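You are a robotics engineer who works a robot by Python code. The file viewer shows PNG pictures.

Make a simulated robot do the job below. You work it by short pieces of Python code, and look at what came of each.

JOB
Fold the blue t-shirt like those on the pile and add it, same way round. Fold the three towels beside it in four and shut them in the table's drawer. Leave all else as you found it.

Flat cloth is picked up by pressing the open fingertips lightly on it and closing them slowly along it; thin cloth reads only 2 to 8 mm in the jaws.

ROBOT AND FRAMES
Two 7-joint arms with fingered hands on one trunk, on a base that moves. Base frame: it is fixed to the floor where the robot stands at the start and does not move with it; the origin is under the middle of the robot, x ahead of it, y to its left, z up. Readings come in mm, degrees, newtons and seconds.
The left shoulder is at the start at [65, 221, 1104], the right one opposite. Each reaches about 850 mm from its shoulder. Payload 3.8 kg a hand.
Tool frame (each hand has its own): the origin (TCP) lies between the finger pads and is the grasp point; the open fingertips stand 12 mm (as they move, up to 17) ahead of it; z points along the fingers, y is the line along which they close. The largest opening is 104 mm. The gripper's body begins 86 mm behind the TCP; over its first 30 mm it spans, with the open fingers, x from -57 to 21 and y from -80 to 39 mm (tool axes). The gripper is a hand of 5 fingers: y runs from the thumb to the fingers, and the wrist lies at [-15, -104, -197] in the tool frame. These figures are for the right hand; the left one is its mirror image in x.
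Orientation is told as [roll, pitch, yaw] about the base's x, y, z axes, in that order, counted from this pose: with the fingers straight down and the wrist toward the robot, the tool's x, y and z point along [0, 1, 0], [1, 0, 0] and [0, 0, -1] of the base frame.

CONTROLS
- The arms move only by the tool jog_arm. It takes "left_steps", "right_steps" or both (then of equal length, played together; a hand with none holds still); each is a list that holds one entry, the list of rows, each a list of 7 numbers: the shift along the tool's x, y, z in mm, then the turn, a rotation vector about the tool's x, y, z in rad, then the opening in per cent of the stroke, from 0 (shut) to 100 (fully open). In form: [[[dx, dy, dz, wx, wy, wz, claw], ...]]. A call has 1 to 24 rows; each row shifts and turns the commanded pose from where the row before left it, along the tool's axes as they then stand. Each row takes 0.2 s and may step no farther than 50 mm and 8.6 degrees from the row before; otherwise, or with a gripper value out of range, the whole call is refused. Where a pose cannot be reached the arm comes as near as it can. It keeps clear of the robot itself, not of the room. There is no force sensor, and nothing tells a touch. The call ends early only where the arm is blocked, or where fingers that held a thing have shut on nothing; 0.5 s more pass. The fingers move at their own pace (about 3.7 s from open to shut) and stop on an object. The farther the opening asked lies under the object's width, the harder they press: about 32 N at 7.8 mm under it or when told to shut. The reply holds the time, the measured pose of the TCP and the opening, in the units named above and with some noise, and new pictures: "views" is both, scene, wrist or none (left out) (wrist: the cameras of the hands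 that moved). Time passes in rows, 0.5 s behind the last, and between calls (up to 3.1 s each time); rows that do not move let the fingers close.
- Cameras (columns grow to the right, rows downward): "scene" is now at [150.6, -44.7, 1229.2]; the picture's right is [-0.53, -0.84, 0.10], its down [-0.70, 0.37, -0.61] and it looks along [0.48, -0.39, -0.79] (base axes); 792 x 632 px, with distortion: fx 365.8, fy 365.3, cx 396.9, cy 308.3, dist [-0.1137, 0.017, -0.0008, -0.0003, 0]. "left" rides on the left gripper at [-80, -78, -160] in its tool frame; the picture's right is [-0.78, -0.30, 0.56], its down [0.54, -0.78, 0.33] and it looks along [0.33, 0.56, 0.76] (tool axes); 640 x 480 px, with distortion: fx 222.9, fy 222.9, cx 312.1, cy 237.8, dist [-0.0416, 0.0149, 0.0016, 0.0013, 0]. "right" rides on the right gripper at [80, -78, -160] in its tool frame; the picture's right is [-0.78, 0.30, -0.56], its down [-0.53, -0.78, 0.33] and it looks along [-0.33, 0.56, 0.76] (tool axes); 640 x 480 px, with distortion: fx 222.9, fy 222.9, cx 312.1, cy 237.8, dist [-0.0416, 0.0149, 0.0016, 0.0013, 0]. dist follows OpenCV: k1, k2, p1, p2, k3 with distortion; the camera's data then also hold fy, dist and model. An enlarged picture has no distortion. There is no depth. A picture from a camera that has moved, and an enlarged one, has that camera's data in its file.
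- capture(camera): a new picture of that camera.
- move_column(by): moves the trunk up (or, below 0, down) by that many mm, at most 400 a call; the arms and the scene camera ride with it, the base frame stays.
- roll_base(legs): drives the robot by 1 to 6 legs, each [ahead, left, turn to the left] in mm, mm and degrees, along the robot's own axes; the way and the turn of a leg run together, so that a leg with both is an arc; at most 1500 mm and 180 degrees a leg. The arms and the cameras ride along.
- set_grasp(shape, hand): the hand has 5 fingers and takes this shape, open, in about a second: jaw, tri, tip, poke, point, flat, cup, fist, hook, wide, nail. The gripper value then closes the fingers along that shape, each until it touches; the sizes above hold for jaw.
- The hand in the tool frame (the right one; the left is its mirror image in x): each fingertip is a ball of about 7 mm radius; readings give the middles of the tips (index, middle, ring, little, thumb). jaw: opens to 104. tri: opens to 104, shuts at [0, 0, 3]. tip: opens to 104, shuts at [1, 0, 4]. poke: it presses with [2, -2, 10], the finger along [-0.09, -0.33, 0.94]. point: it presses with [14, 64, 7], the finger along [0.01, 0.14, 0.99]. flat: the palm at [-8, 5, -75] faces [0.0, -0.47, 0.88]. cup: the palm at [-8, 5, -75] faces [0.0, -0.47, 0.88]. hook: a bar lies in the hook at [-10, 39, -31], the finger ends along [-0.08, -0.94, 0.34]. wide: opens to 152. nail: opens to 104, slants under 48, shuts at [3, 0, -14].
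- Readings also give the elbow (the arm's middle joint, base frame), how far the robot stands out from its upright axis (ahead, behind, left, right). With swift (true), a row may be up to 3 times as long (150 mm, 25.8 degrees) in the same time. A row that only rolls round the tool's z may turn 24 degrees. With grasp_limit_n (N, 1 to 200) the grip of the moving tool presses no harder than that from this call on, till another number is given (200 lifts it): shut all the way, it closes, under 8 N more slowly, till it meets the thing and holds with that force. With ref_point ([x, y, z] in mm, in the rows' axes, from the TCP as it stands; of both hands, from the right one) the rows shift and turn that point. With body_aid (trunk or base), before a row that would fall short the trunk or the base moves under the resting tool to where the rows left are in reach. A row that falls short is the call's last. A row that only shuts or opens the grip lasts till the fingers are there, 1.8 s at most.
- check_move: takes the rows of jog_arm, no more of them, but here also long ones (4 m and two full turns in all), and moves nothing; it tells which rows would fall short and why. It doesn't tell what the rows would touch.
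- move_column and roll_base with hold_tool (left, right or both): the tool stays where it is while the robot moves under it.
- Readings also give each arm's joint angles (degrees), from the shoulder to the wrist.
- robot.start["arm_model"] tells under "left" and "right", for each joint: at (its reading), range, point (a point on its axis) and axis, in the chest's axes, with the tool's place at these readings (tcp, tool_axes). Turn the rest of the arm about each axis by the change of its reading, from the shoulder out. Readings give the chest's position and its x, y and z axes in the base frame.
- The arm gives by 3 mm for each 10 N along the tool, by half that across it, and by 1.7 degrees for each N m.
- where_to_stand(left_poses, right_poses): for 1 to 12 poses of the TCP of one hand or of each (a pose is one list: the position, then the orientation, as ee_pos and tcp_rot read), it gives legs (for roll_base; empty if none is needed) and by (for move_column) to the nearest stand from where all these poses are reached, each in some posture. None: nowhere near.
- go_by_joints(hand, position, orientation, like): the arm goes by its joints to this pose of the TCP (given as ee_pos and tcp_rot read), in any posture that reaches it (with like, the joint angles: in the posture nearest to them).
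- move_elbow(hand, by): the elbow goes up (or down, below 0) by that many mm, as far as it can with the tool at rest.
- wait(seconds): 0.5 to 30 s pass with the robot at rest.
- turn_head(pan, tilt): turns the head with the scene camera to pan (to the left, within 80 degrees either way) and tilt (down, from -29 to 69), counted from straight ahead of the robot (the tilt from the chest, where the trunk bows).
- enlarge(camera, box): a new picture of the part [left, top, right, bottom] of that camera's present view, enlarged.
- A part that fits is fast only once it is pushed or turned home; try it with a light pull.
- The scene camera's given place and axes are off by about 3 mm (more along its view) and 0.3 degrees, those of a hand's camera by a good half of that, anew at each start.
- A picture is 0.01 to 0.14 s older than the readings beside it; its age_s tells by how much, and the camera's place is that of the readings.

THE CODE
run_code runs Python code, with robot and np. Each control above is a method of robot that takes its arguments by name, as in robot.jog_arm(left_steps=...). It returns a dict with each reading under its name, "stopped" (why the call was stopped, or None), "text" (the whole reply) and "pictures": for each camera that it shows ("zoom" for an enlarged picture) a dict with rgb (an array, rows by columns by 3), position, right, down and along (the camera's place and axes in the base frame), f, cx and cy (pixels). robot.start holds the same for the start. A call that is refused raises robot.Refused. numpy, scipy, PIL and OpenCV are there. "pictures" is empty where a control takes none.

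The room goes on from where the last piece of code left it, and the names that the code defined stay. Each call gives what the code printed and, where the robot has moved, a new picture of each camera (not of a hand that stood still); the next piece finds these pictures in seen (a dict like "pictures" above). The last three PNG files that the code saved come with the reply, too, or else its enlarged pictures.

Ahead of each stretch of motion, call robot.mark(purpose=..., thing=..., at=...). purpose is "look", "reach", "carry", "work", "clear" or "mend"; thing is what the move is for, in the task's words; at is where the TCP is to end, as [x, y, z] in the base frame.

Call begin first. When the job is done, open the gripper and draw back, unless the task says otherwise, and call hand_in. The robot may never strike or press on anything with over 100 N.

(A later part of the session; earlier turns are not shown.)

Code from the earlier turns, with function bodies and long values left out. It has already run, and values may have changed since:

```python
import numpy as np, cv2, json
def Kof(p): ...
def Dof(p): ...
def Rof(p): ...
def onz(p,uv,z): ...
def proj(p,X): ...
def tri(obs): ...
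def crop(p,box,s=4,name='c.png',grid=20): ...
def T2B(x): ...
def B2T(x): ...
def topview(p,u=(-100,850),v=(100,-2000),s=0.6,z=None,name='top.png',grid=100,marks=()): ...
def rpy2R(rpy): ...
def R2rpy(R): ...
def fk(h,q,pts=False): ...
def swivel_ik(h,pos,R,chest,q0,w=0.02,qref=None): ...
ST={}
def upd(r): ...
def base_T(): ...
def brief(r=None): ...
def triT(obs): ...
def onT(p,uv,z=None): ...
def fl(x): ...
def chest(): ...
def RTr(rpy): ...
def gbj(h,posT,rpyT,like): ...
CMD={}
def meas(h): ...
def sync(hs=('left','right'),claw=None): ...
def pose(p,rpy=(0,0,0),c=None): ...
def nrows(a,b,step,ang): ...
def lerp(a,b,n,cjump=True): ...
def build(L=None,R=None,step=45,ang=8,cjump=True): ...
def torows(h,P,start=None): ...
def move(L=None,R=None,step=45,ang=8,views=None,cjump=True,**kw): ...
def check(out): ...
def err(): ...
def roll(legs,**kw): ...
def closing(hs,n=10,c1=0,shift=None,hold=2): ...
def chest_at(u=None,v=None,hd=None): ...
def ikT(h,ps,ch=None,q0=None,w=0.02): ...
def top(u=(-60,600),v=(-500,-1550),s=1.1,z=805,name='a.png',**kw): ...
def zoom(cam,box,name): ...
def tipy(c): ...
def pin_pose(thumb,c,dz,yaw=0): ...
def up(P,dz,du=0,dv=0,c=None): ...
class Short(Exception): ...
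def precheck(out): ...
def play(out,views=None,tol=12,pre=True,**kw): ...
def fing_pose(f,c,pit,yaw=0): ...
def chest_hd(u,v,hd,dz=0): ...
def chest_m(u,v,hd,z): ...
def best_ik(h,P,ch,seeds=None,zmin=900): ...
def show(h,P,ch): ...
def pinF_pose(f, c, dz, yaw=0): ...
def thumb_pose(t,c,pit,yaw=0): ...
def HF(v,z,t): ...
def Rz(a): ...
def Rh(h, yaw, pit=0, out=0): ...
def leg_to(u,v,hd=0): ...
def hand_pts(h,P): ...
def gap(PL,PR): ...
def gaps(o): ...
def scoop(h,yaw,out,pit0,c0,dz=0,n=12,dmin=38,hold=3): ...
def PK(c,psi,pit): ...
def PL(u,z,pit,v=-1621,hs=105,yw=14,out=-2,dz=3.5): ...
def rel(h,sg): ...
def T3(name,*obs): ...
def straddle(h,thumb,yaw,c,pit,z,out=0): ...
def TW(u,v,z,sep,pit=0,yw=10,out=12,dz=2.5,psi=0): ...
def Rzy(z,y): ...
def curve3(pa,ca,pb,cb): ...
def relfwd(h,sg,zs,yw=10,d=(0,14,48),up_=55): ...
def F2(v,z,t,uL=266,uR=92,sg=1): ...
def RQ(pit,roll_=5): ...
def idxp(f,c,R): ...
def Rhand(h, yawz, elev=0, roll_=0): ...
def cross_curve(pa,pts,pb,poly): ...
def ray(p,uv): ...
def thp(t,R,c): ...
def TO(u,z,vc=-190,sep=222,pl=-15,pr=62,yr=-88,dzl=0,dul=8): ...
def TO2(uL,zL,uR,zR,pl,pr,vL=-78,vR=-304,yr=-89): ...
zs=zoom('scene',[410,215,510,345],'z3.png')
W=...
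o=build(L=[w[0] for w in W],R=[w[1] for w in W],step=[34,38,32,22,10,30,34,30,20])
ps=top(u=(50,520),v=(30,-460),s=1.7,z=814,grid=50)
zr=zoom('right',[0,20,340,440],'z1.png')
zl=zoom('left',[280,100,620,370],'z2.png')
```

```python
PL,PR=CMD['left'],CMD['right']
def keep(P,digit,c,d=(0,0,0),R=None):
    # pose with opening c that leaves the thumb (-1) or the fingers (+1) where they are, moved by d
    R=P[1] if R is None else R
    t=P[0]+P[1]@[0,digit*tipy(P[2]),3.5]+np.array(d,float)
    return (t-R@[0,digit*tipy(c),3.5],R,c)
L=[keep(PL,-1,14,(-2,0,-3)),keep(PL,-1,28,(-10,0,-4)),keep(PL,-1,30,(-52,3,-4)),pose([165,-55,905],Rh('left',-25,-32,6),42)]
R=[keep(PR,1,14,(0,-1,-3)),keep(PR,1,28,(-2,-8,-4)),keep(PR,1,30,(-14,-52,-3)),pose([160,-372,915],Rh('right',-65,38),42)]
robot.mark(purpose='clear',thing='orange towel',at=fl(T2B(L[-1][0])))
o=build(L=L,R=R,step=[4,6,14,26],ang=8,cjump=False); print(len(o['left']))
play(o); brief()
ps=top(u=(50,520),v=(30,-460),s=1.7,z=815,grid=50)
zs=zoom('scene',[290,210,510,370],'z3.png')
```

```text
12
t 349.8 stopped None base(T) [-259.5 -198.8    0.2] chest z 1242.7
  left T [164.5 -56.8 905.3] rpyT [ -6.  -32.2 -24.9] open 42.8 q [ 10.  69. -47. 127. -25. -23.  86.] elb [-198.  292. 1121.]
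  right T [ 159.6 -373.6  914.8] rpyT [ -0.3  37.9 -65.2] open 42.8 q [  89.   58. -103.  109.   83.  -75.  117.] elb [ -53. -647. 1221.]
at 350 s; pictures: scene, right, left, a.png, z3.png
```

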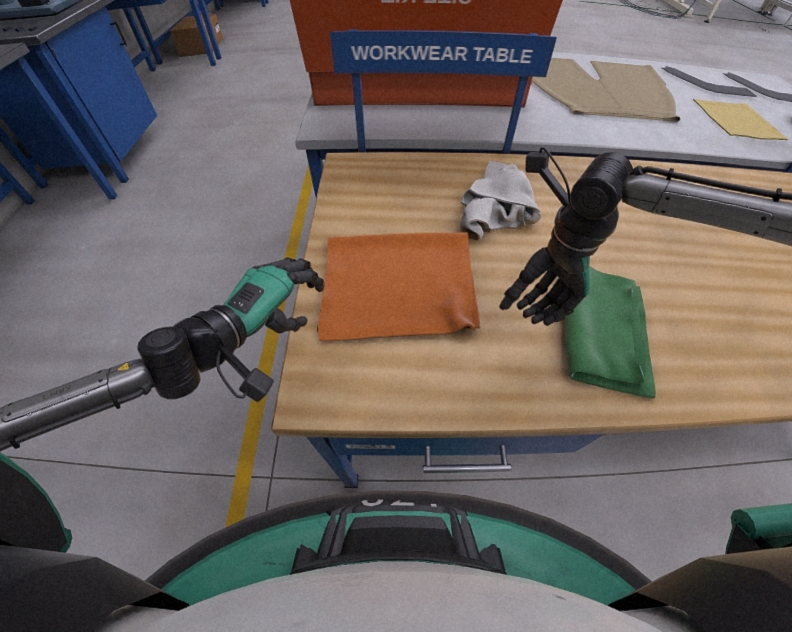

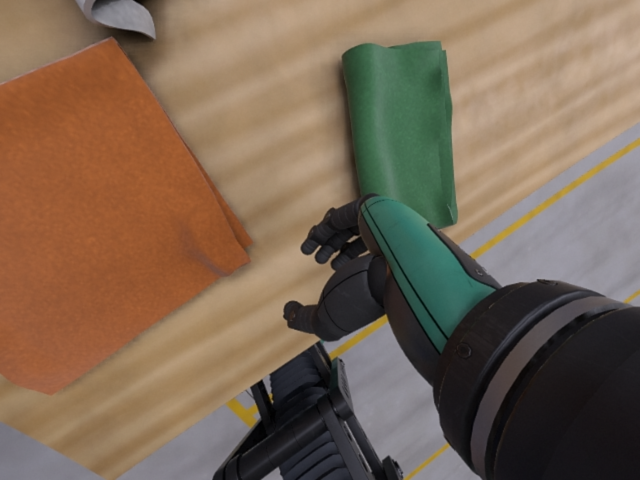

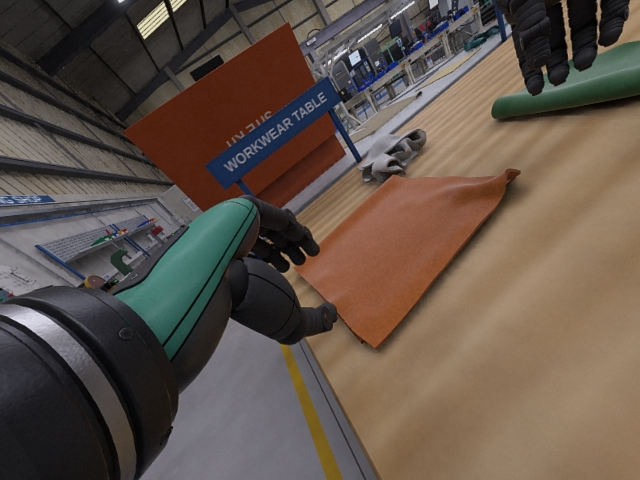

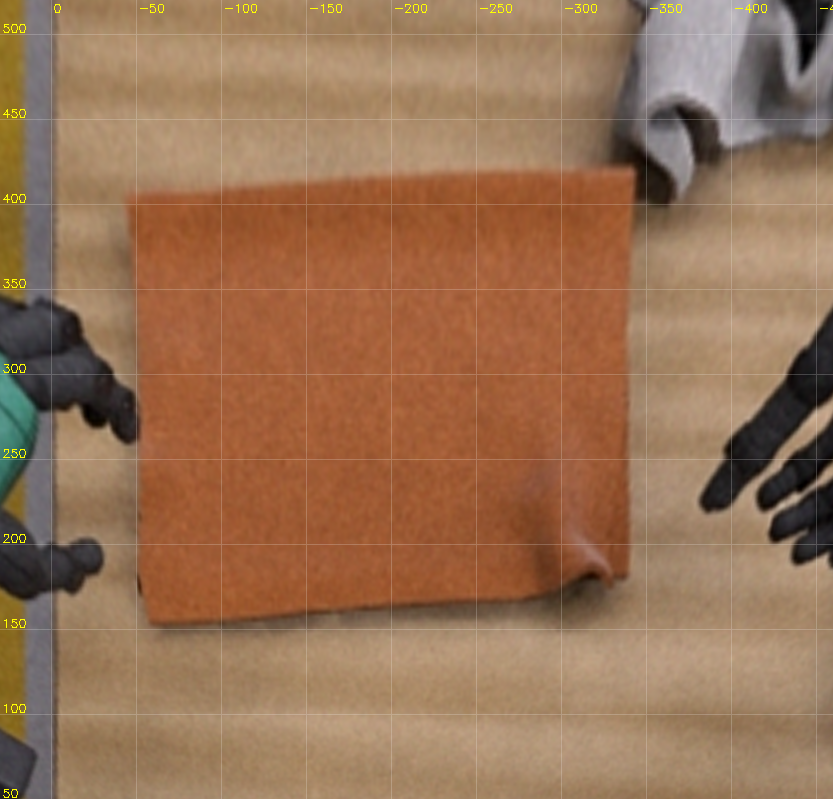

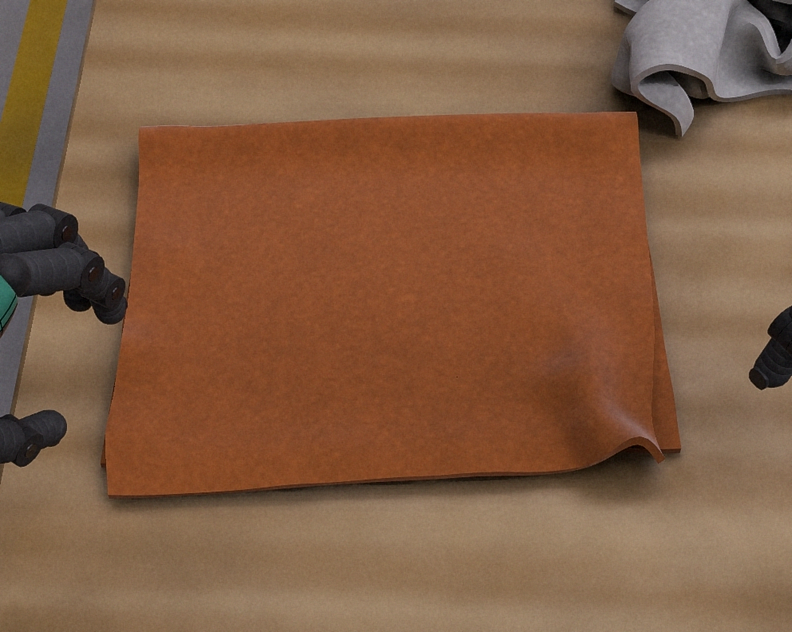

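```python
gL=pose([361,-71,814],Rh('left',-90,-8),50); gR=pose([203,-75,819.5],Rh('right',90,7.5),50)
mL=pose([300,-55,915],Rh('left',-62,-18),50); mR=pose([175,-255,935],Rh('right',10,20),50)
ch=chest_at(); show('left',gL,ch); show('right',gR,ch)
o=build(L=[mL,up(gL,45),up(gL,14),gL],R=[mR,up(gR,45),up(gR,14),gR],step=[34,34,16,6],ang=8.4); print(len(o['left']),gaps(o))
robot.mark(purpose='reach',thing='orange towel',at=fl(T2B(gL[0])))
r=play(o); err()
```

```text
left [361. -71. 814.] [  0.  -8. -90.] margin -108 q [  69.    8.  -75.   11.  121.  -69. -104.] elb [  38.   40. 1129.]
   right [203. -75. 820.] [ 0.  8. 90.] margin 28 q [ 63.   5. -82.  62.  80. -56. -39.] elb [  25. -410. 1098.]
25 [264, 252, 233, 213, 196, 184, 176, 167, 155, 150, 146, 127, 109, 94, 81, 72, 66, 65, 66, 54, 54, 54, 54, 54, 54]
left hand would fall short: row 18, 19, 20, 21, 22, 23, 24 (row 18: the arm is stretched; short by 3.0 mm and 1.0 degrees; the last pose is in reach with the trunk moved by -150.0 mm; with body_aid the robot looks for a place from which the rows are in reach)
left fingertips at the last pose, as now bent (base frame): [[874.0, -278.0, 815.0], [889.0, -285.0, 815.0], [905.0, -291.0, 819.0], [918.0, -298.0, 831.0], [902.0, -227.0, 808.0]]
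right fingertips at the last pose, as now bent (base frame): [[750.0, -167.0, 812.0], [766.0, -173.0, 812.0], [782.0, -180.0, 815.0], [796.0, -182.0, 827.0], [733.0, -223.0, 820.0]]
Traceback (most recent call last):
  File "code148", line 6, in <module>
    r=play(o); err()
  File "code33", line 11, in play
    if not ok: print(t); raise Short('precheck')
                         ^^^^^^^^^^^^^^^^^^^^^^^
Short: precheck
at 350 s; pictures: scene
```

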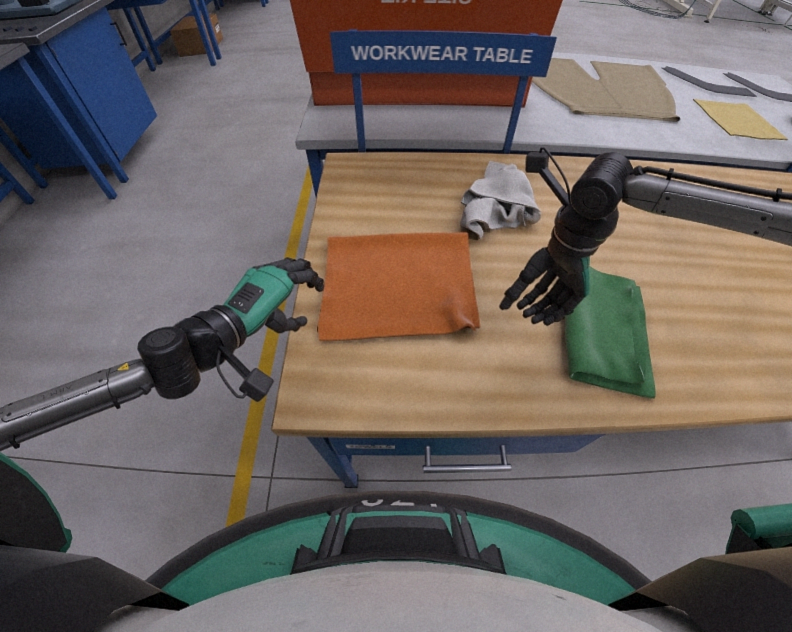

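```python
endL=pose([376,-297,838],Rh('left',-90,28),0); endR=pose([218,-299,843],Rh('right',90,-28),0)
midL=pose([368,-190,897],Rh('left',-90,12),0)
for zc in (1150,1110,1070):
  for vb in (-199,-260):
    c=chest_m(-259,vb,0,zc); print(zc,vb)
    for h,P in (('left',gL),('left',midL),('left',endL),('right',gR),('right',endR)): show(h,P,c)
print(ST['trunk travel left (down, up)'],ST['stands out'])
```

```text
1150 -199
   left [361. -71. 814.] [  0.  -8. -90.] margin 37 q [ 73.  22. -58.  40. 103. -78. -84.] elb [  53.  108. 1037.]
   left [ 368. -190.  897.] [  0.  12. -90.] margin 27 q [ 93.   4. -83.  35. 104. -77. -62.] elb [  86.   13. 1120.]
   left [ 376. -297.  838.] [  0.  28. -90.] margin -199 q [ 90. -22. -91.  11.  93. -70. -59.] elb [  50. -115. 1106.]
   right [203. -75. 820.] [ 0.  8. 90.] margin 34 q [ 77.  11. -82.  80.  81. -63. -26.] elb [  67. -445. 1040.]
   right [ 218. -299.  843.] [  0. -28.  90.] margin 53 q [ 59.  54. -67.  91. -46.  56.  96.] elb [ -50. -641. 1031.]
1150 -260
   left [361. -71. 814.] [  0.  -8. -90.] margin 33 q [ 75.  25. -59.  35. 107. -82. -91.] elb [  51.   64. 1047.]
   left [ 368. -190.  897.] [  0.  12. -90.] margin 37 q [ 92.  14. -82.  44. 103. -78. -63.] elb [  82.    5. 1115.]
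   left [ 376. -297.  838.] [  0.  28. -90.] margin -106 q [ 90. -17. -90.  11.  93. -74. -63.] elb [  61. -154. 1106.]
   right [203. -75. 820.] [ 0.  8. 90.] margin 22 q [ 81.  -1. -86.  67.  84. -60. -25.] elb [  72. -447. 1057.]
   right [ 218. -299.  843.] [  0. -28.  90.] margin 52 q [ 67.  49. -78.  92. -45.  47.  99.] elb [ -20. -682. 1039.]
1110 -199
   left [361. -71. 814.] [  0.  -8. -90.] margin 43 q [ 83.  31. -75.  53. 119. -72. -79.] elb [  60.  147. 1029.]
   left [ 368. -190.  897.] [  0.  12. -90.] margin 31 q [ 99.   8. -83.  44. 104. -79. -56.] elb [  98.   36. 1096.]
   left [ 376. -297.  838.] [  0.  28. -90.] margin -152 q [ 97. -23. -89.  11.  94. -75. -58.] elb [  62. -118. 1084.]
   right [203. -75. 820.] [ 0.  8. 90.] margin 35 q [ 84.  12. -82.  85.  84. -65. -21.] elb [  86. -454. 1023.]
   right [ 218. -299.  843.] [  0. -28.  90.] margin 46 q [ 68.  59. -71.  98. -44.  54. 100.] elb [ -43. -656. 1016.]
1110 -260
   left [361. -71. 814.] [  0.  -8. -90.] margin 42 q [ 91.  35. -92.  49. -45.  73.  92.] elb [  56.  107. 1058.]
   left [ 368. -190.  897.] [  0.  12. -90.] margin 34 q [ 97.  18. -80.  51. 103. -81. -58.] elb [  92.   23. 1089.]
   left [ 376. -297.  838.] [  0.  28. -90.] margin -57 q [ 97. -18. -88.  11.  93. -80. -62.] elb [  73. -157. 1083.]
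   right [203. -75. 820.] [ 0.  8. 90.] margin 24 q [ 88.   1. -86.  74.  86. -62. -20.] elb [  90. -456. 1037.]
   right [ 218. -299.  843.] [  0. -28.  90.] margin 45 q [ 78.  53. -83.  99. -42.  44. 103.] elb [ -11. -697. 1028.]
1070 -199
   left [361. -71. 814.] [  0.  -8. -90.] margin 41 q [ 88.  35. -73.  61. 118. -74. -72.] elb [  65.  167. 1000.]
   left [ 368. -190.  897.] [  0.  12. -90.] margin 34 q [106.  11. -84.  50. 107. -81. -52.] elb [ 109.   50. 1076.]
   left [ 376. -297.  838.] [  0.  28. -90.] margin -114 q [103. -23. -90.  12.  97. -80. -56.] elb [  74. -119. 1061.]
   right [203. -75. 820.] [ 0.  8. 90.] margin 37 q [ 92.  14. -83.  89.  87. -66. -17.] elb [ 103. -461. 1009.]
   right [ 218. -299.  843.] [  0. -28.  90.] margin 40 q [ 73.  63. -69. 104. -44.  54. 106.] elb [ -40. -666.  990.]
1070 -260
   left [361. -71. 814.] [  0.  -8. -90.] margin 38 q [ 92.  40. -80.  58. 125. -76. -80.] elb [  54.  128. 1016.]
   left [ 368. -190.  897.] [  0.  12. -90.] margin 32 q [104.  20. -81.  56. 105. -83. -54.] elb [ 101.   35. 1068.]
   left [ 376. -297.  838.] [  0.  28. -90.] margin -18 q [103. -18. -87.  11.  94. -85. -61.] elb [  85. -159. 1061.]
   right [203. -75. 820.] [ 0.  8. 90.] margin 25 q [ 95.   2. -86.  78.  89. -64. -16.] elb [ 107. -463. 1021.]
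   right [ 218. -299.  843.] [  0. -28.  90.] margin 39 q [ 88.  57. -86. 105. -40.  43. 107.] elb [  -4. -708. 1013.]
[-314.0, 142.0] [480.0, 390.0, 560.0, 520.0]
at 350 s; pictures: none, as the robot has not moved
```

```python
for zc,vb,ub in ((1130,-199,-259),(1110,-199,-259),(1120,-260,-252),(1120,-290,-252)):
    c=chest_m(ub,vb,0,zc); print(zc,vb)
    show('left',gL,c); show('right',gR,c)
    for out,yw in ((-12,-90),(-18,-88),(-15,-80)):
        show('left',pose([372,-297,838],Rh('left',yw,25,out),0),c)
P=pose([372,-297,838],Rh('left',-90,25,-18),0); print(P[0]+P[1]@[15,-104,-197])
```

```text
1130 -199
   left [361. -71. 814.] [  0.  -8. -90.] margin 38 q [ 75.  26. -59.  47. 105. -77. -80.] elb [  54.  125. 1020.]
   right [203. -75. 820.] [ 0.  8. 90.] margin 35 q [ 81.  12. -83.  83.  83. -63. -23.] elb [  77. -451. 1034.]
   left [ 372. -297.  838.] [ 12.  25. -90.] margin -24 q [ 93. -23. -90.  12.  91. -68. -63.] elb [  55. -119. 1093.]
   left [ 372. -297.  838.] [ 18.  25. -88.] margin 10 q [ 92. -13. -89.  32.  81. -66. -52.] elb [  75.  -73. 1087.]
   left [ 372. -297.  838.] [ 15.  25. -80.] margin 0 q [ 93. -23. -89.  14.  85. -67. -51.] elb [  55. -118. 1092.]
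1110 -199
   left [361. -71. 814.] [  0.  -8. -90.] margin 43 q [ 83.  31. -75.  53. 119. -72. -79.] elb [  60.  147. 1029.]
   right [203. -75. 820.] [ 0.  8. 90.] margin 35 q [ 84.  12. -82.  85.  84. -65. -21.] elb [  86. -454. 1023.]
   left [ 372. -297.  838.] [ 12.  25. -90.] margin -1 q [ 96. -23. -89.  13.  91. -71. -62.] elb [  62. -118. 1082.]
   left [ 372. -297.  838.] [ 18.  25. -88.] margin 13 q [ 95. -10. -89.  38.  82. -68. -48.] elb [  86.  -59. 1075.]
   left [ 372. -297.  838.] [ 15.  25. -80.] margin 7 q [ 96. -16. -89.  28.  83. -69. -43.] elb [  77.  -85. 1079.]
1120 -260
   left [361. -71. 814.] [  0.  -8. -90.] margin 42 q [ 86.  36. -85.  50. -51.  73.  93.] elb [  56.  109. 1054.]
   right [203. -75. 820.] [ 0.  8. 90.] margin 24 q [ 86.   1. -86.  74.  84. -61. -20.] elb [  93. -457. 1040.]
   left [ 372. -297.  838.] [ 12.  25. -90.] margin 23 q [ 94.   0. -88.  47.  85. -71. -50.] elb [ 100.  -67. 1080.]
   left [ 372. -297.  838.] [ 18.  25. -88.] margin 28 q [ 92.   5. -86.  57.  77. -69. -45.] elb [ 100.  -45. 1072.]
   left [ 372. -297.  838.] [ 15.  25. -80.] margin 25 q [ 93.   2. -87.  51.  79. -70. -37.] elb [ 100.  -60. 1077.]
1120 -290
   left [361. -71. 814.] [  0.  -8. -90.] margin 38 q [ 85.  37. -82.  47. -52.  77.  90.] elb [  53.   84. 1051.]
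   right [203. -75. 820.] [ 0.  8. 90.] margin 18 q [ 87.  -5. -88.  67.  87. -60. -21.] elb [  90. -456. 1048.]
   left [ 372. -297.  838.] [ 12.  25. -90.] margin 29 q [ 93.   6. -87.  53.  84. -72. -50.] elb [ 101.  -66. 1078.]
   left [ 372. -297.  838.] [ 18.  25. -88.] margin 33 q [ 90.  10. -84.  62.  75. -70. -45.] elb [  98.  -46. 1065.]
   left [ 372. -297.  838.] [ 15.  25. -80.] margin 31 q [ 92.   8. -86.  58.  77. -71. -37.] elb [ 100.  -60. 1072.]
[ 325.4 -283.9 1056. ]
at 350 s; pictures: none, as the robot has not moved
```

```python
robot.mark(purpose='reach',thing='orange towel',at=fl(T2B(gL[0])))
r=roll([leg_to(-257,-265,0)]); brief()
hL=up(gL,170,du=-8); hR=up(gR,170)
mL=pose([270,-95,965],Rh('left',-60,-18),50); mR=pose([175,-290,975],Rh('right',10,20),50)
o=build(L=[mL,hL],R=[mR,hR],step=36,ang=8.4); print(len(o['left']),gaps(o)); print(precheck(o))
r=play(o); err()
r=upd(robot.move_column(by=-122)); sync(); print(r['stopped']); brief()
```

```text
t 351.5 stopped None base(T) [-255.5 -256.5   -0.2] chest z 1242.4
  left T [ 167.7 -124.8  905.6] rpyT [ -6.  -32.2 -25.2] open 42.8 q [ 10.  70. -47. 127. -25. -23.  86.] elb [-193.  225. 1121.]
  right T [ 160.9 -442.1  915. ] rpyT [ -0.3  37.8 -65.6] open 42.8 q [  89.   58. -103.  109.   83.  -75.  117.] elb [ -53. -716. 1221.]
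20 [264, 251, 231, 209, 190, 175, 165, 155, 147, 136, 130, 111, 93, 77, 65, 56, 52, 53, 58, 51]
(True, 'every row is in reach\nleft fingertips at the last pose, as now bent (base frame): [[867.0, -275.0, 984.0], [882.0, -281.0, 984.0], [898.0, -288.0, 988.0], [911.0, -294.0, 1001.0], [895.0, -223.0, 977.0]]\nright fingertips at the last pose, as now bent (base frame): [[750.0, -166.0, 982.0], [766.0, -173.0, 982.0], [782.0, -179.0, 986.0], [796.0, -181.0, 998.0], [734.0, -222.0, 991.0]]')
  left meas-cmd [-0.  -0.6  0.1] deg [ 0.2 -0.1 -0.1] open 50.0 tips [[-5.8, 32.7, 4.1], [11.2, 32.7, 4.0], [28.0, 33.2, -0.4], [42.5, 34.4, -12.2], [-0.4, -34.4, 3.3]]
  right meas-cmd [-0.7 -0.6  0.4] deg [0.1 0.3 0.1] open 51.0 tips [[6.3, 33.3, 3.8], [-10.7, 32.3, 4.2], [-27.7, 32.8, 0.2], [-41.6, 35.3, -13.1], [-0.1, -33.2, 3.2]]
None
t 358.4 stopped None base(T) [-255.4 -256.2   -0.1] chest z 1117.4
  left T [352.8 -71.4 864.7] rpyT [ -0.2  -7.8 -90. ] open 50.0 q [ 97.  40. -96.  57. -42.  72.  96.] elb [  50.  125. 1093.]
  right T [202.3 -75.5 869.5] rpyT [-0.1  7.2 89.9] open 51.0 q [ 73.  -4. -62.  76.  66. -81. -22.] elb [  70. -435.  990.]
at 358 s; pictures: scene, right, left
```

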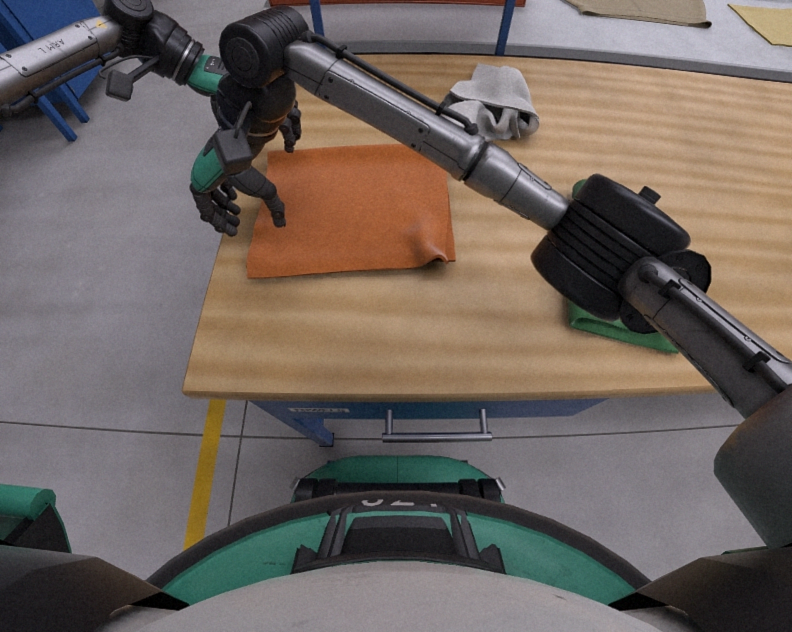

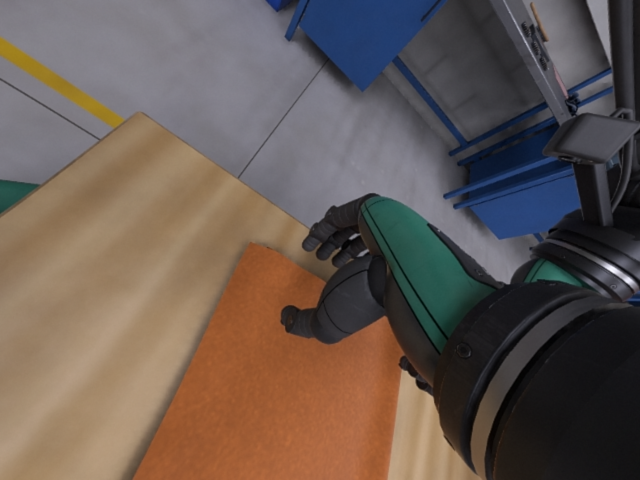

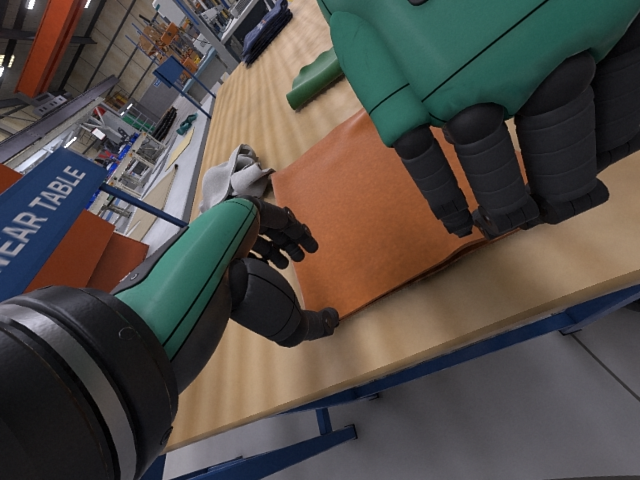

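```python
S=dict(seen)
print([onT(S['left'],uv,z).round() for uv,z in (((342,320),808),((380,298),812),((440,268),812))],[onT(S['right'],uv,816).round() for uv in ((252,243),(275,250),(322,277))])
print(onT(S['scene'],(248,276),816).round(),onT(S['scene'],(268,152),818).round(),onT(S['scene'],(455,261),810).round(),onT(S['scene'],(448,172),814).round())
```

```text
[array([367., -52., 808.]), array([322., -52., 812.]), array([264., -52., 812.])] [array([154., -55., 816.]), array([179., -48., 816.]), array([245., -46., 816.])]
[154. -62. 816.] [399. -46. 818.] [ 181. -341.  810.] [ 351. -343.  814.]
at 358 s; pictures: none, as the robot has not moved
```

```python
gL=pose([359,-72,814],Rh('left',-90,-8),50); gR=pose([203,-71,819.5],Rh('right',90,7.5),50)
r=move(L=[up(gL,14),gL],R=[up(gR,14),gR],step=[18,6]); err()
zl=zoom('left',[260,200,420,360],'z2.png'); zr=zoom('right',[220,190,380,350],'z1.png')
```

```text
left meas-cmd [ 0.8 -0.4  2.3] deg [ 0.3 -0.5  0.2] open 50.7 tips [[-5.8, 32.7, 4.1], [11.2, 32.7, 4.0], [28.0, 33.2, -0.4], [42.5, 34.4, -12.2], [-0.1, -33.2, 3.1]]
  right meas-cmd [-0.4  0.5  0.9] deg [0.2 0.  0.2] open 51.0 tips [[5.9, 30.8, 4.4], [-10.7, 32.3, 4.2], [-27.7, 32.8, 0.2], [-41.6, 35.3, -13.1], [-0.1, -33.2, 3.2]]
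at 360 s; pictures: scene, right, left, z2.png, z1.png
```

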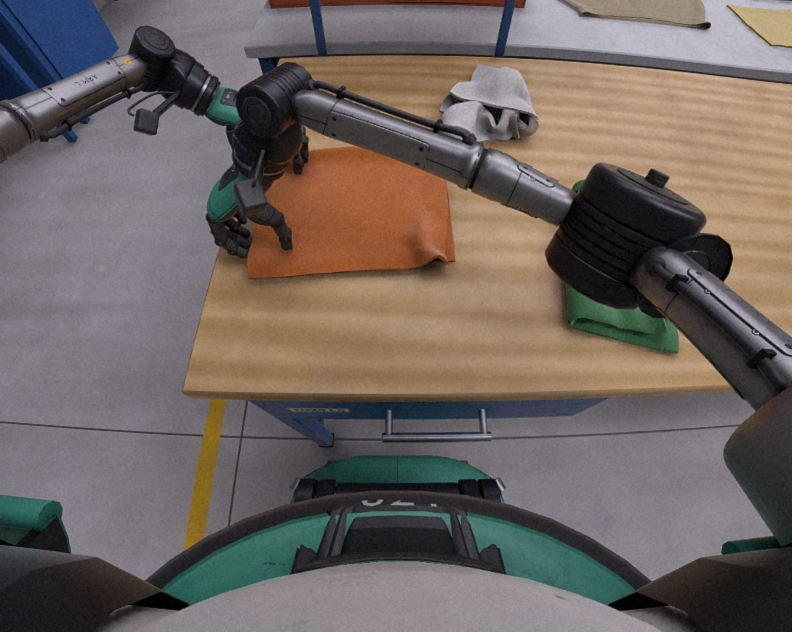

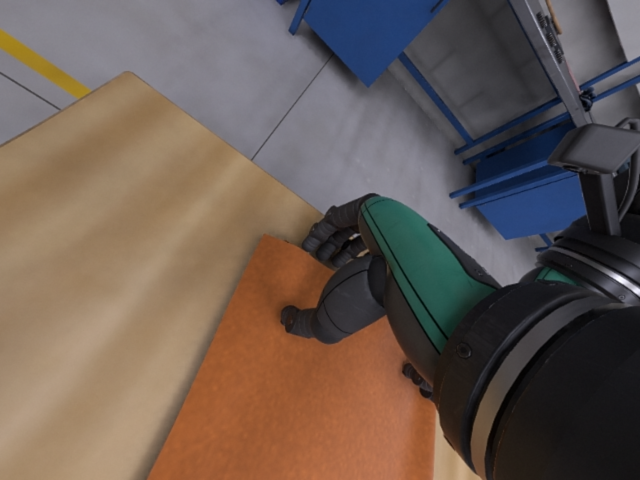

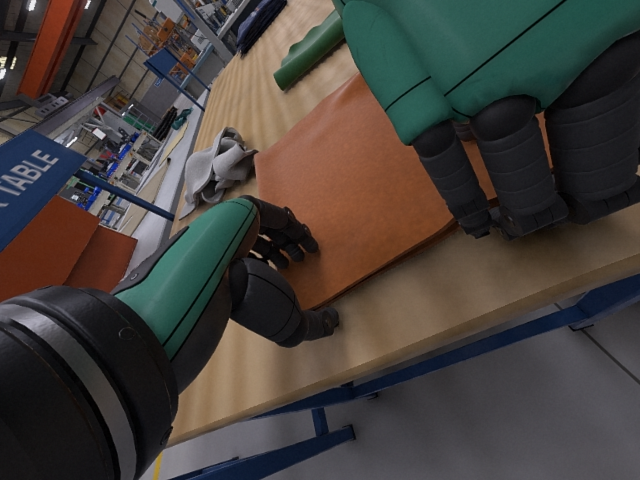

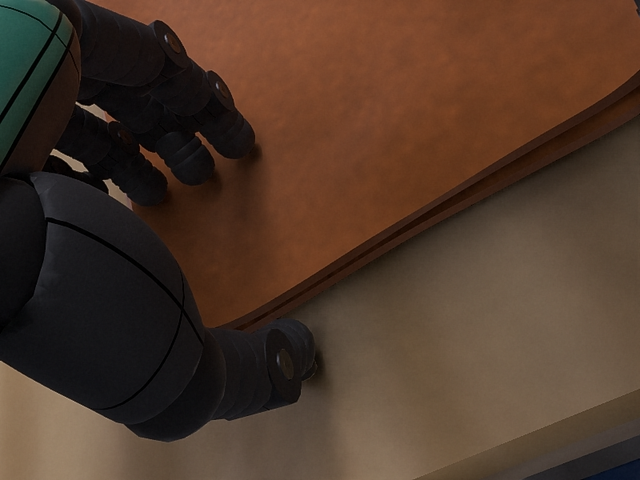

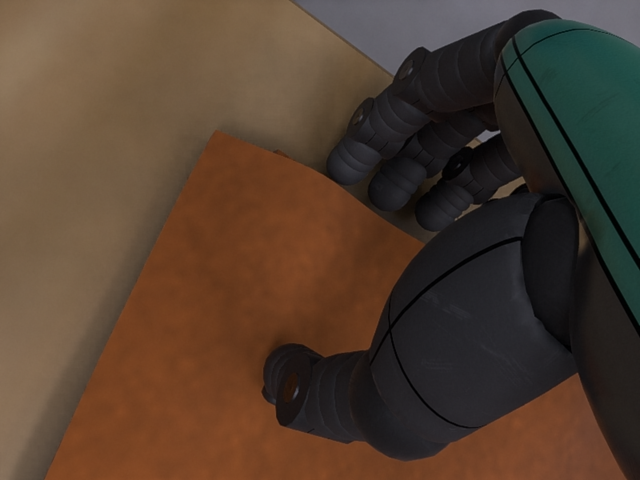

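```python
def F3(v,z,t,du,out): return pose([359+du,v,z-2.5],Rh('left',-90,t,out),0),pose([203+du,v,z+2.5],Rh('right',90,-t),0)
W=[F3(-95,841,-3,0,0),F3(-125,880,4,3,-4),F3(-178,899,12,7,-8),F3(-232,886,19,11,-12),F3(-272,863,24,14,-14),F3(-296,842,26,15,-15)]
oc=closing(('left','right'),n=10,hold=3,shift={'left':[0,-18,1],'right':[0,-18,0.3]})
sv=dict(CMD); CMD['left']=oc['left'][-1]; CMD['right']=oc['right'][-1]
oa=build(L=[w[0] for w in W],R=[w[1] for w in W],step=[10,16,18,18,16,12]); CMD.update(sv)
allo={h:oc[h]+oa[h] for h in oc}; print(precheck(allo)[1][:300]); print(gaps(oa))
if precheck(allo)[0]:
    robot.mark(purpose='work',thing='orange towel',at=fl(T2B(W[2][0][0])))
    play(oc,grasp_limit_n=15); err()
    move(L=[w[0] for w in W[:3]],R=[w[1] for w in W[:3]],step=[10,16,18]); err()
```

```text
every row is in reach
left fingertips at the last pose, as now bent (base frame): [[800.0, -488.0, 818.0], [814.0, -497.0, 822.0], [827.0, -506.0, 830.0], [833.0, -518.0, 843.0], [828.0, -437.0, 849.0]]
right fingertips at the last pose, as now bent (base frame): [[679.0, -373.0, 854.0], [695.0, -37
[49, 49, 49, 47, 45, 43, 41, 40, 38, 36, 34, 33, 31, 30, 28, 27, 26, 25, 25, 25, 24]
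  left meas-cmd [0.7 0.2 0.2] deg [-0.1 -0.4  0.1] open 13.6 tips [[-5.3, 12.9, 3.0], [11.0, 13.1, 2.9], [26.7, 9.4, -0.3], [43.2, 11.9, -11.8], [-2.1, -6.9, 1.0]]
  right meas-cmd [0.2 0.3 0. ] deg [0.1 0.  0.2] open 8.8 tips [[4.5, 11.3, 5.3], [-11.3, 12.2, 3.8], [-26.8, 8.9, 1.0], [-42.9, 9.0, -11.5], [1.2, -5.3, 1.2]]
  left meas-cmd [-0.1 -0.9 -2.5] deg [ 0.2 -0.2  0.1] open 6.8 tips [[-5.0, 12.8, 4.3], [10.9, 8.5, 2.6], [27.5, 6.1, 0.1], [42.9, 6.3, -11.6], [-1.6, -6.8, 1.6]]
  right meas-cmd [ 1.4 -0.5 -1. ] deg [-0.   0.4  0.2] open 6.8 tips [[6.0, 10.5, 4.5], [-11.2, 10.7, 3.3], [-27.7, 6.5, 0.2], [-42.9, 6.9, -12.0], [1.2, -4.5, 1.9]]
at 366 s; pictures: scene, right, left
```

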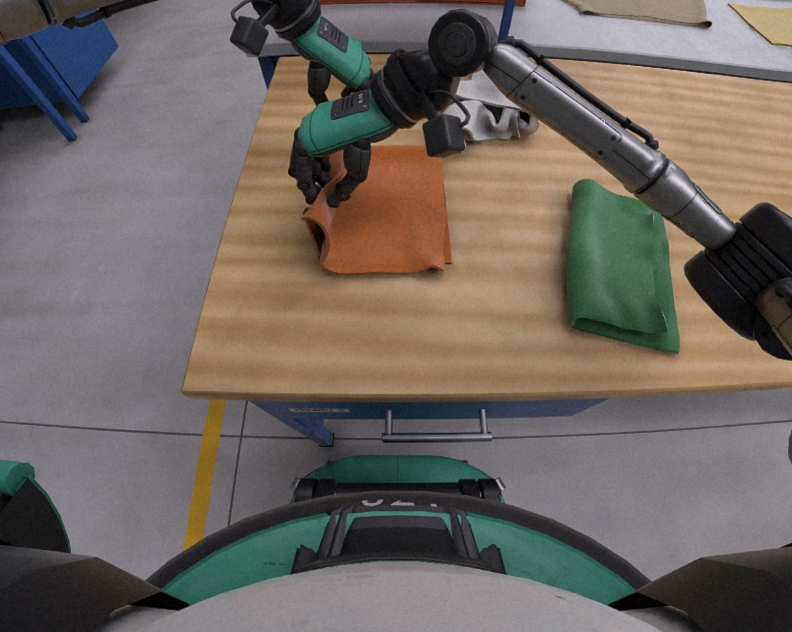

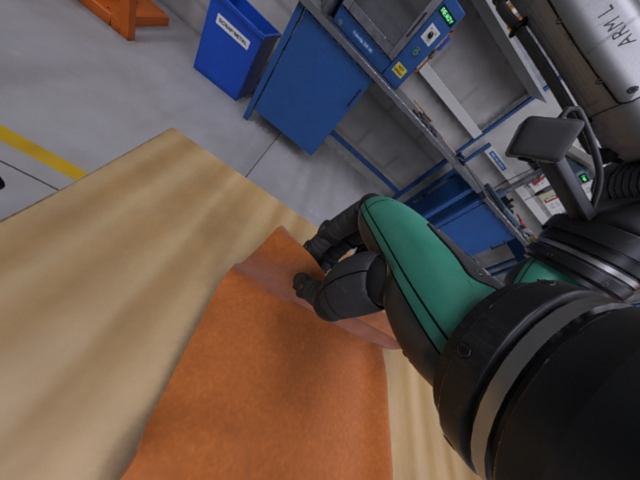

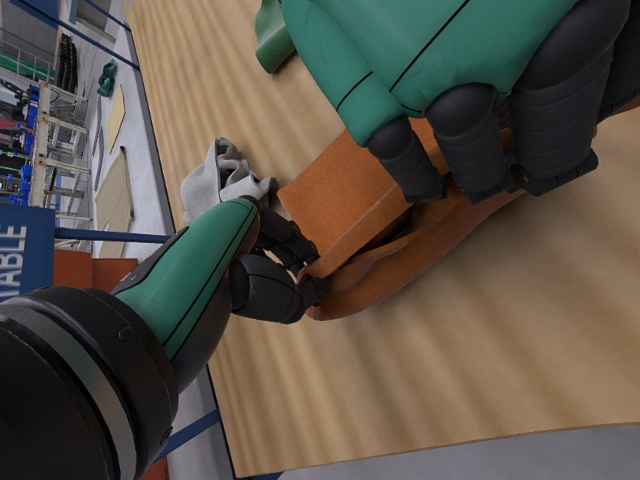

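```python
zl=zoom('left',[270,130,560,350],'z2.png'); zr=zoom('right',[220,200,400,360],'z1.png'); zs=zoom('scene',[270,110,470,290],'z3.png')
```

```text
at 366 s; pictures: z2.png, z1.png, z3.png
```

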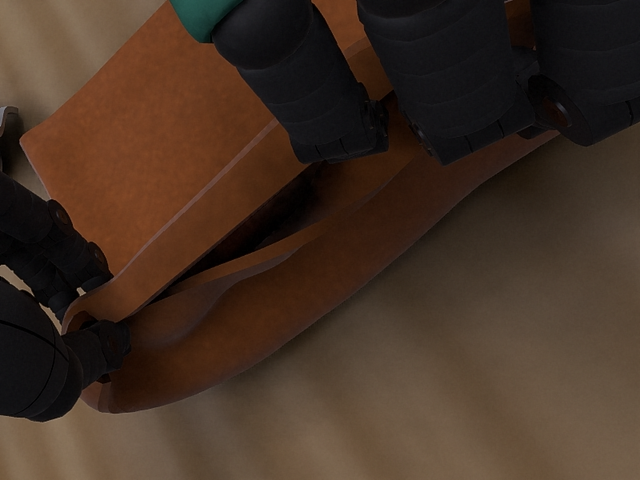

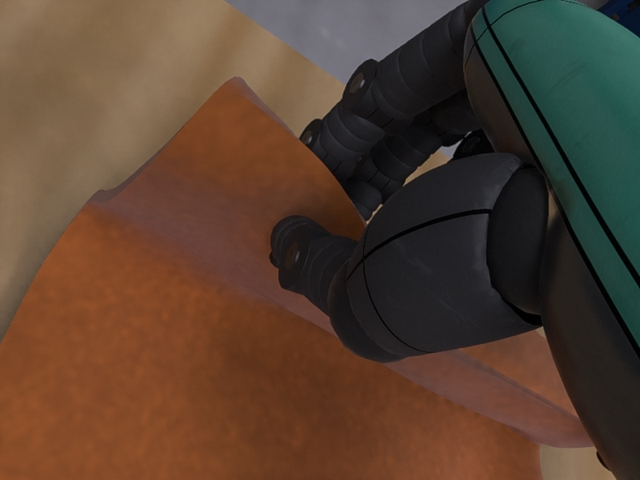

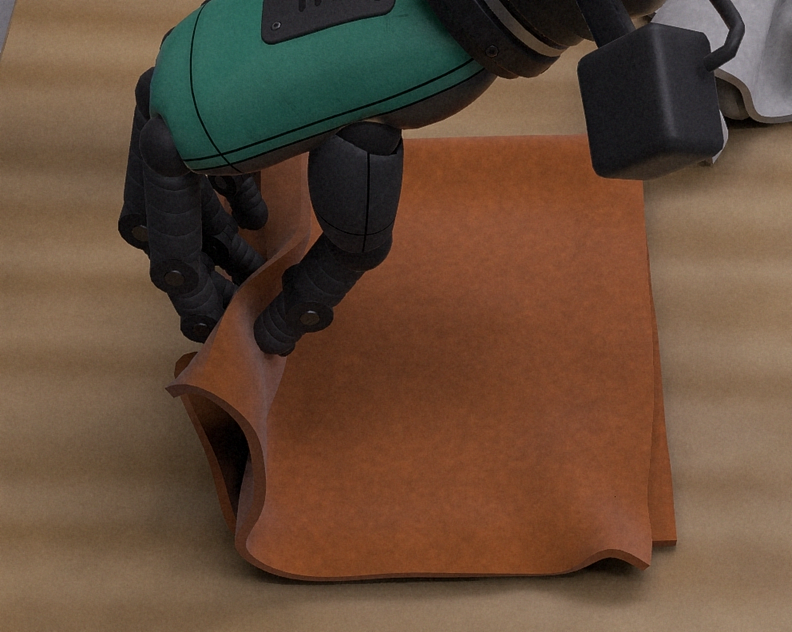

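```python
W2=[F3(-232,889,19,11,-12),F3(-274,866,24,14,-14),F3(-300,843,27,15,-15)]
robot.mark(purpose='work',thing='orange towel',at=fl(T2B(W2[-1][0][0])))
move(L=[w[0] for w in W2],R=[w[1] for w in W2],step=[20,17,12]); err()
zl=zoom('left',[270,130,560,350],'z2.png'); zr=zoom('right',[180,180,400,400],'z1.png'); zs=zoom('scene',[310,110,510,290],'z3.png')
```

```text
left meas-cmd [-0.4 -1.  -2.8] deg [-0.4  0.  -0.2] open 4.8 tips [[-4.4, 10.9, 4.1], [11.3, 8.1, 2.5], [26.8, 5.2, -0.1], [43.7, 5.9, -11.8], [-2.5, -5.9, 1.5]]
  right meas-cmd [ 0.8 -0.3 -0.7] deg [-0.3  0.2  0.1] open 6.8 tips [[6.0, 10.5, 4.5], [-11.2, 10.7, 3.3], [-28.1, 6.8, 1.2], [-42.9, 6.9, -12.0], [0.7, -4.5, 1.2]]
at 368 s; pictures: scene, right, left, z2.png, z1.png, z3.png
```

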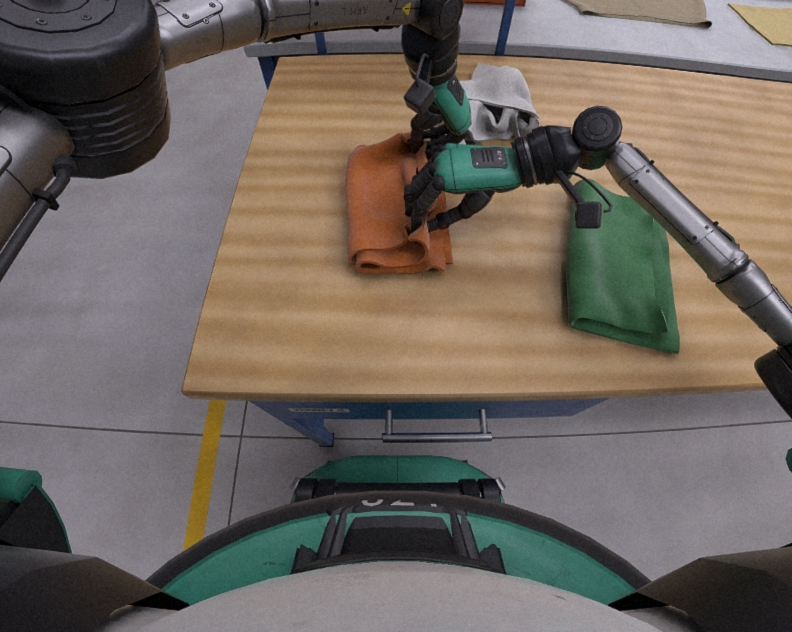

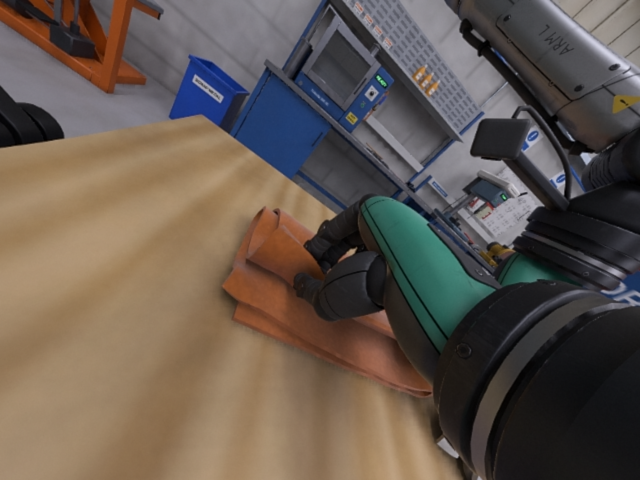

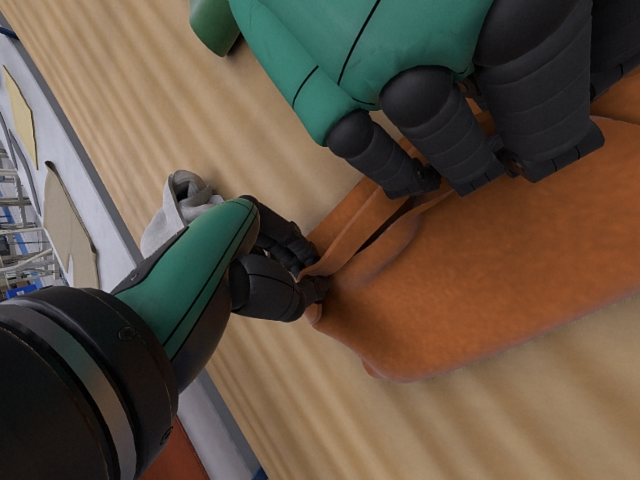

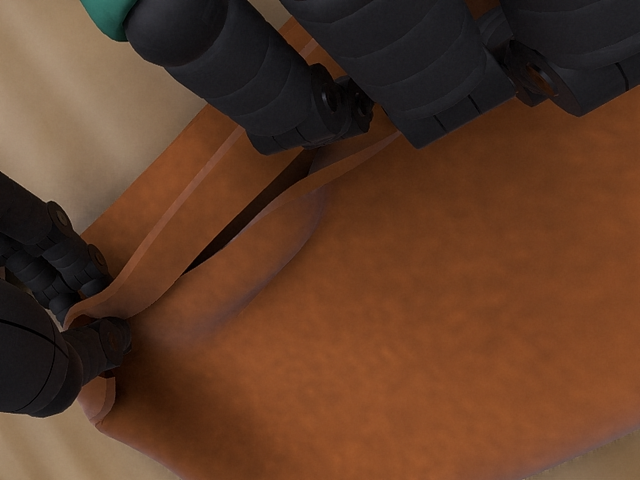

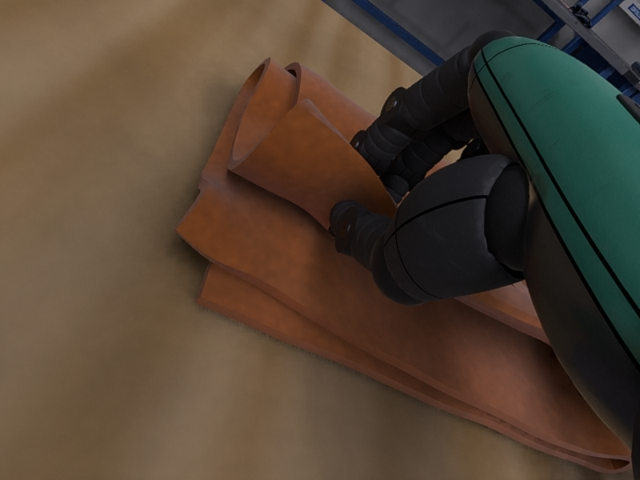

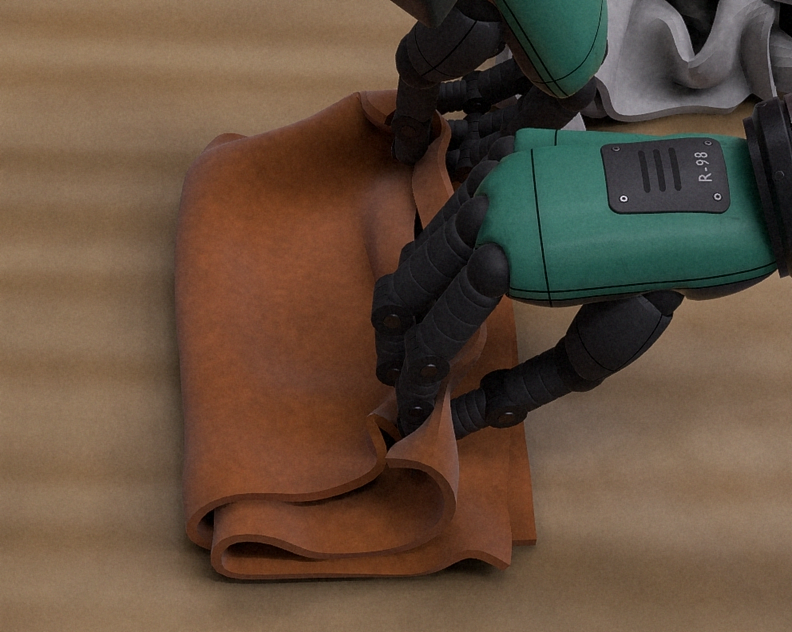

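```python
L=pose([373,-312,843],Rh('left',-90,42,-17),0); R=pose([214,-316,842],Rh('right',102,-52),0)
o=build(L=[L],R=[R],step=5,ang=5); print(len(o['left']),gaps(o),precheck(o)[1][:200])
play(o); err()
zl=zoom('left',[270,130,560,350],'z2.png'); zr=zoom('right',[180,180,400,400],'z1.png'); zs=zoom('scene',[310,110,510,290],'z3.png')
```

```text
6 [27, 30, 33, 32, 30, 28] every row is in reach
left fingertips at the last pose, as now bent (base frame): [[802.0, -482.0, 830.0], [815.0, -490.0, 836.0], [828.0, -498.0, 843.0], [834.0, -513.0, 855.0], [808.0, -473.0, 843.0
  left meas-cmd [-0.8 -1.5 -2.4] deg [-0.3 -0.2 -0.2] open 4.8 tips [[-4.4, 10.9, 4.1], [11.3, 8.1, 2.5], [26.8, 5.2, -0.1], [43.7, 5.9, -11.8], [-2.5, -5.9, 1.5]]
  right meas-cmd [ 1.5 -0.6 -0.4] deg [-0.1  0.  -0.1] open 6.5 tips [[6.0, 10.5, 4.5], [-11.2, 10.7, 3.3], [-27.4, 5.5, 1.2], [-42.9, 6.9, -12.0], [0.7, -4.5, 1.2]]
at 370 s; pictures: scene, right, left, z2.png, z1.png, z3.png
```

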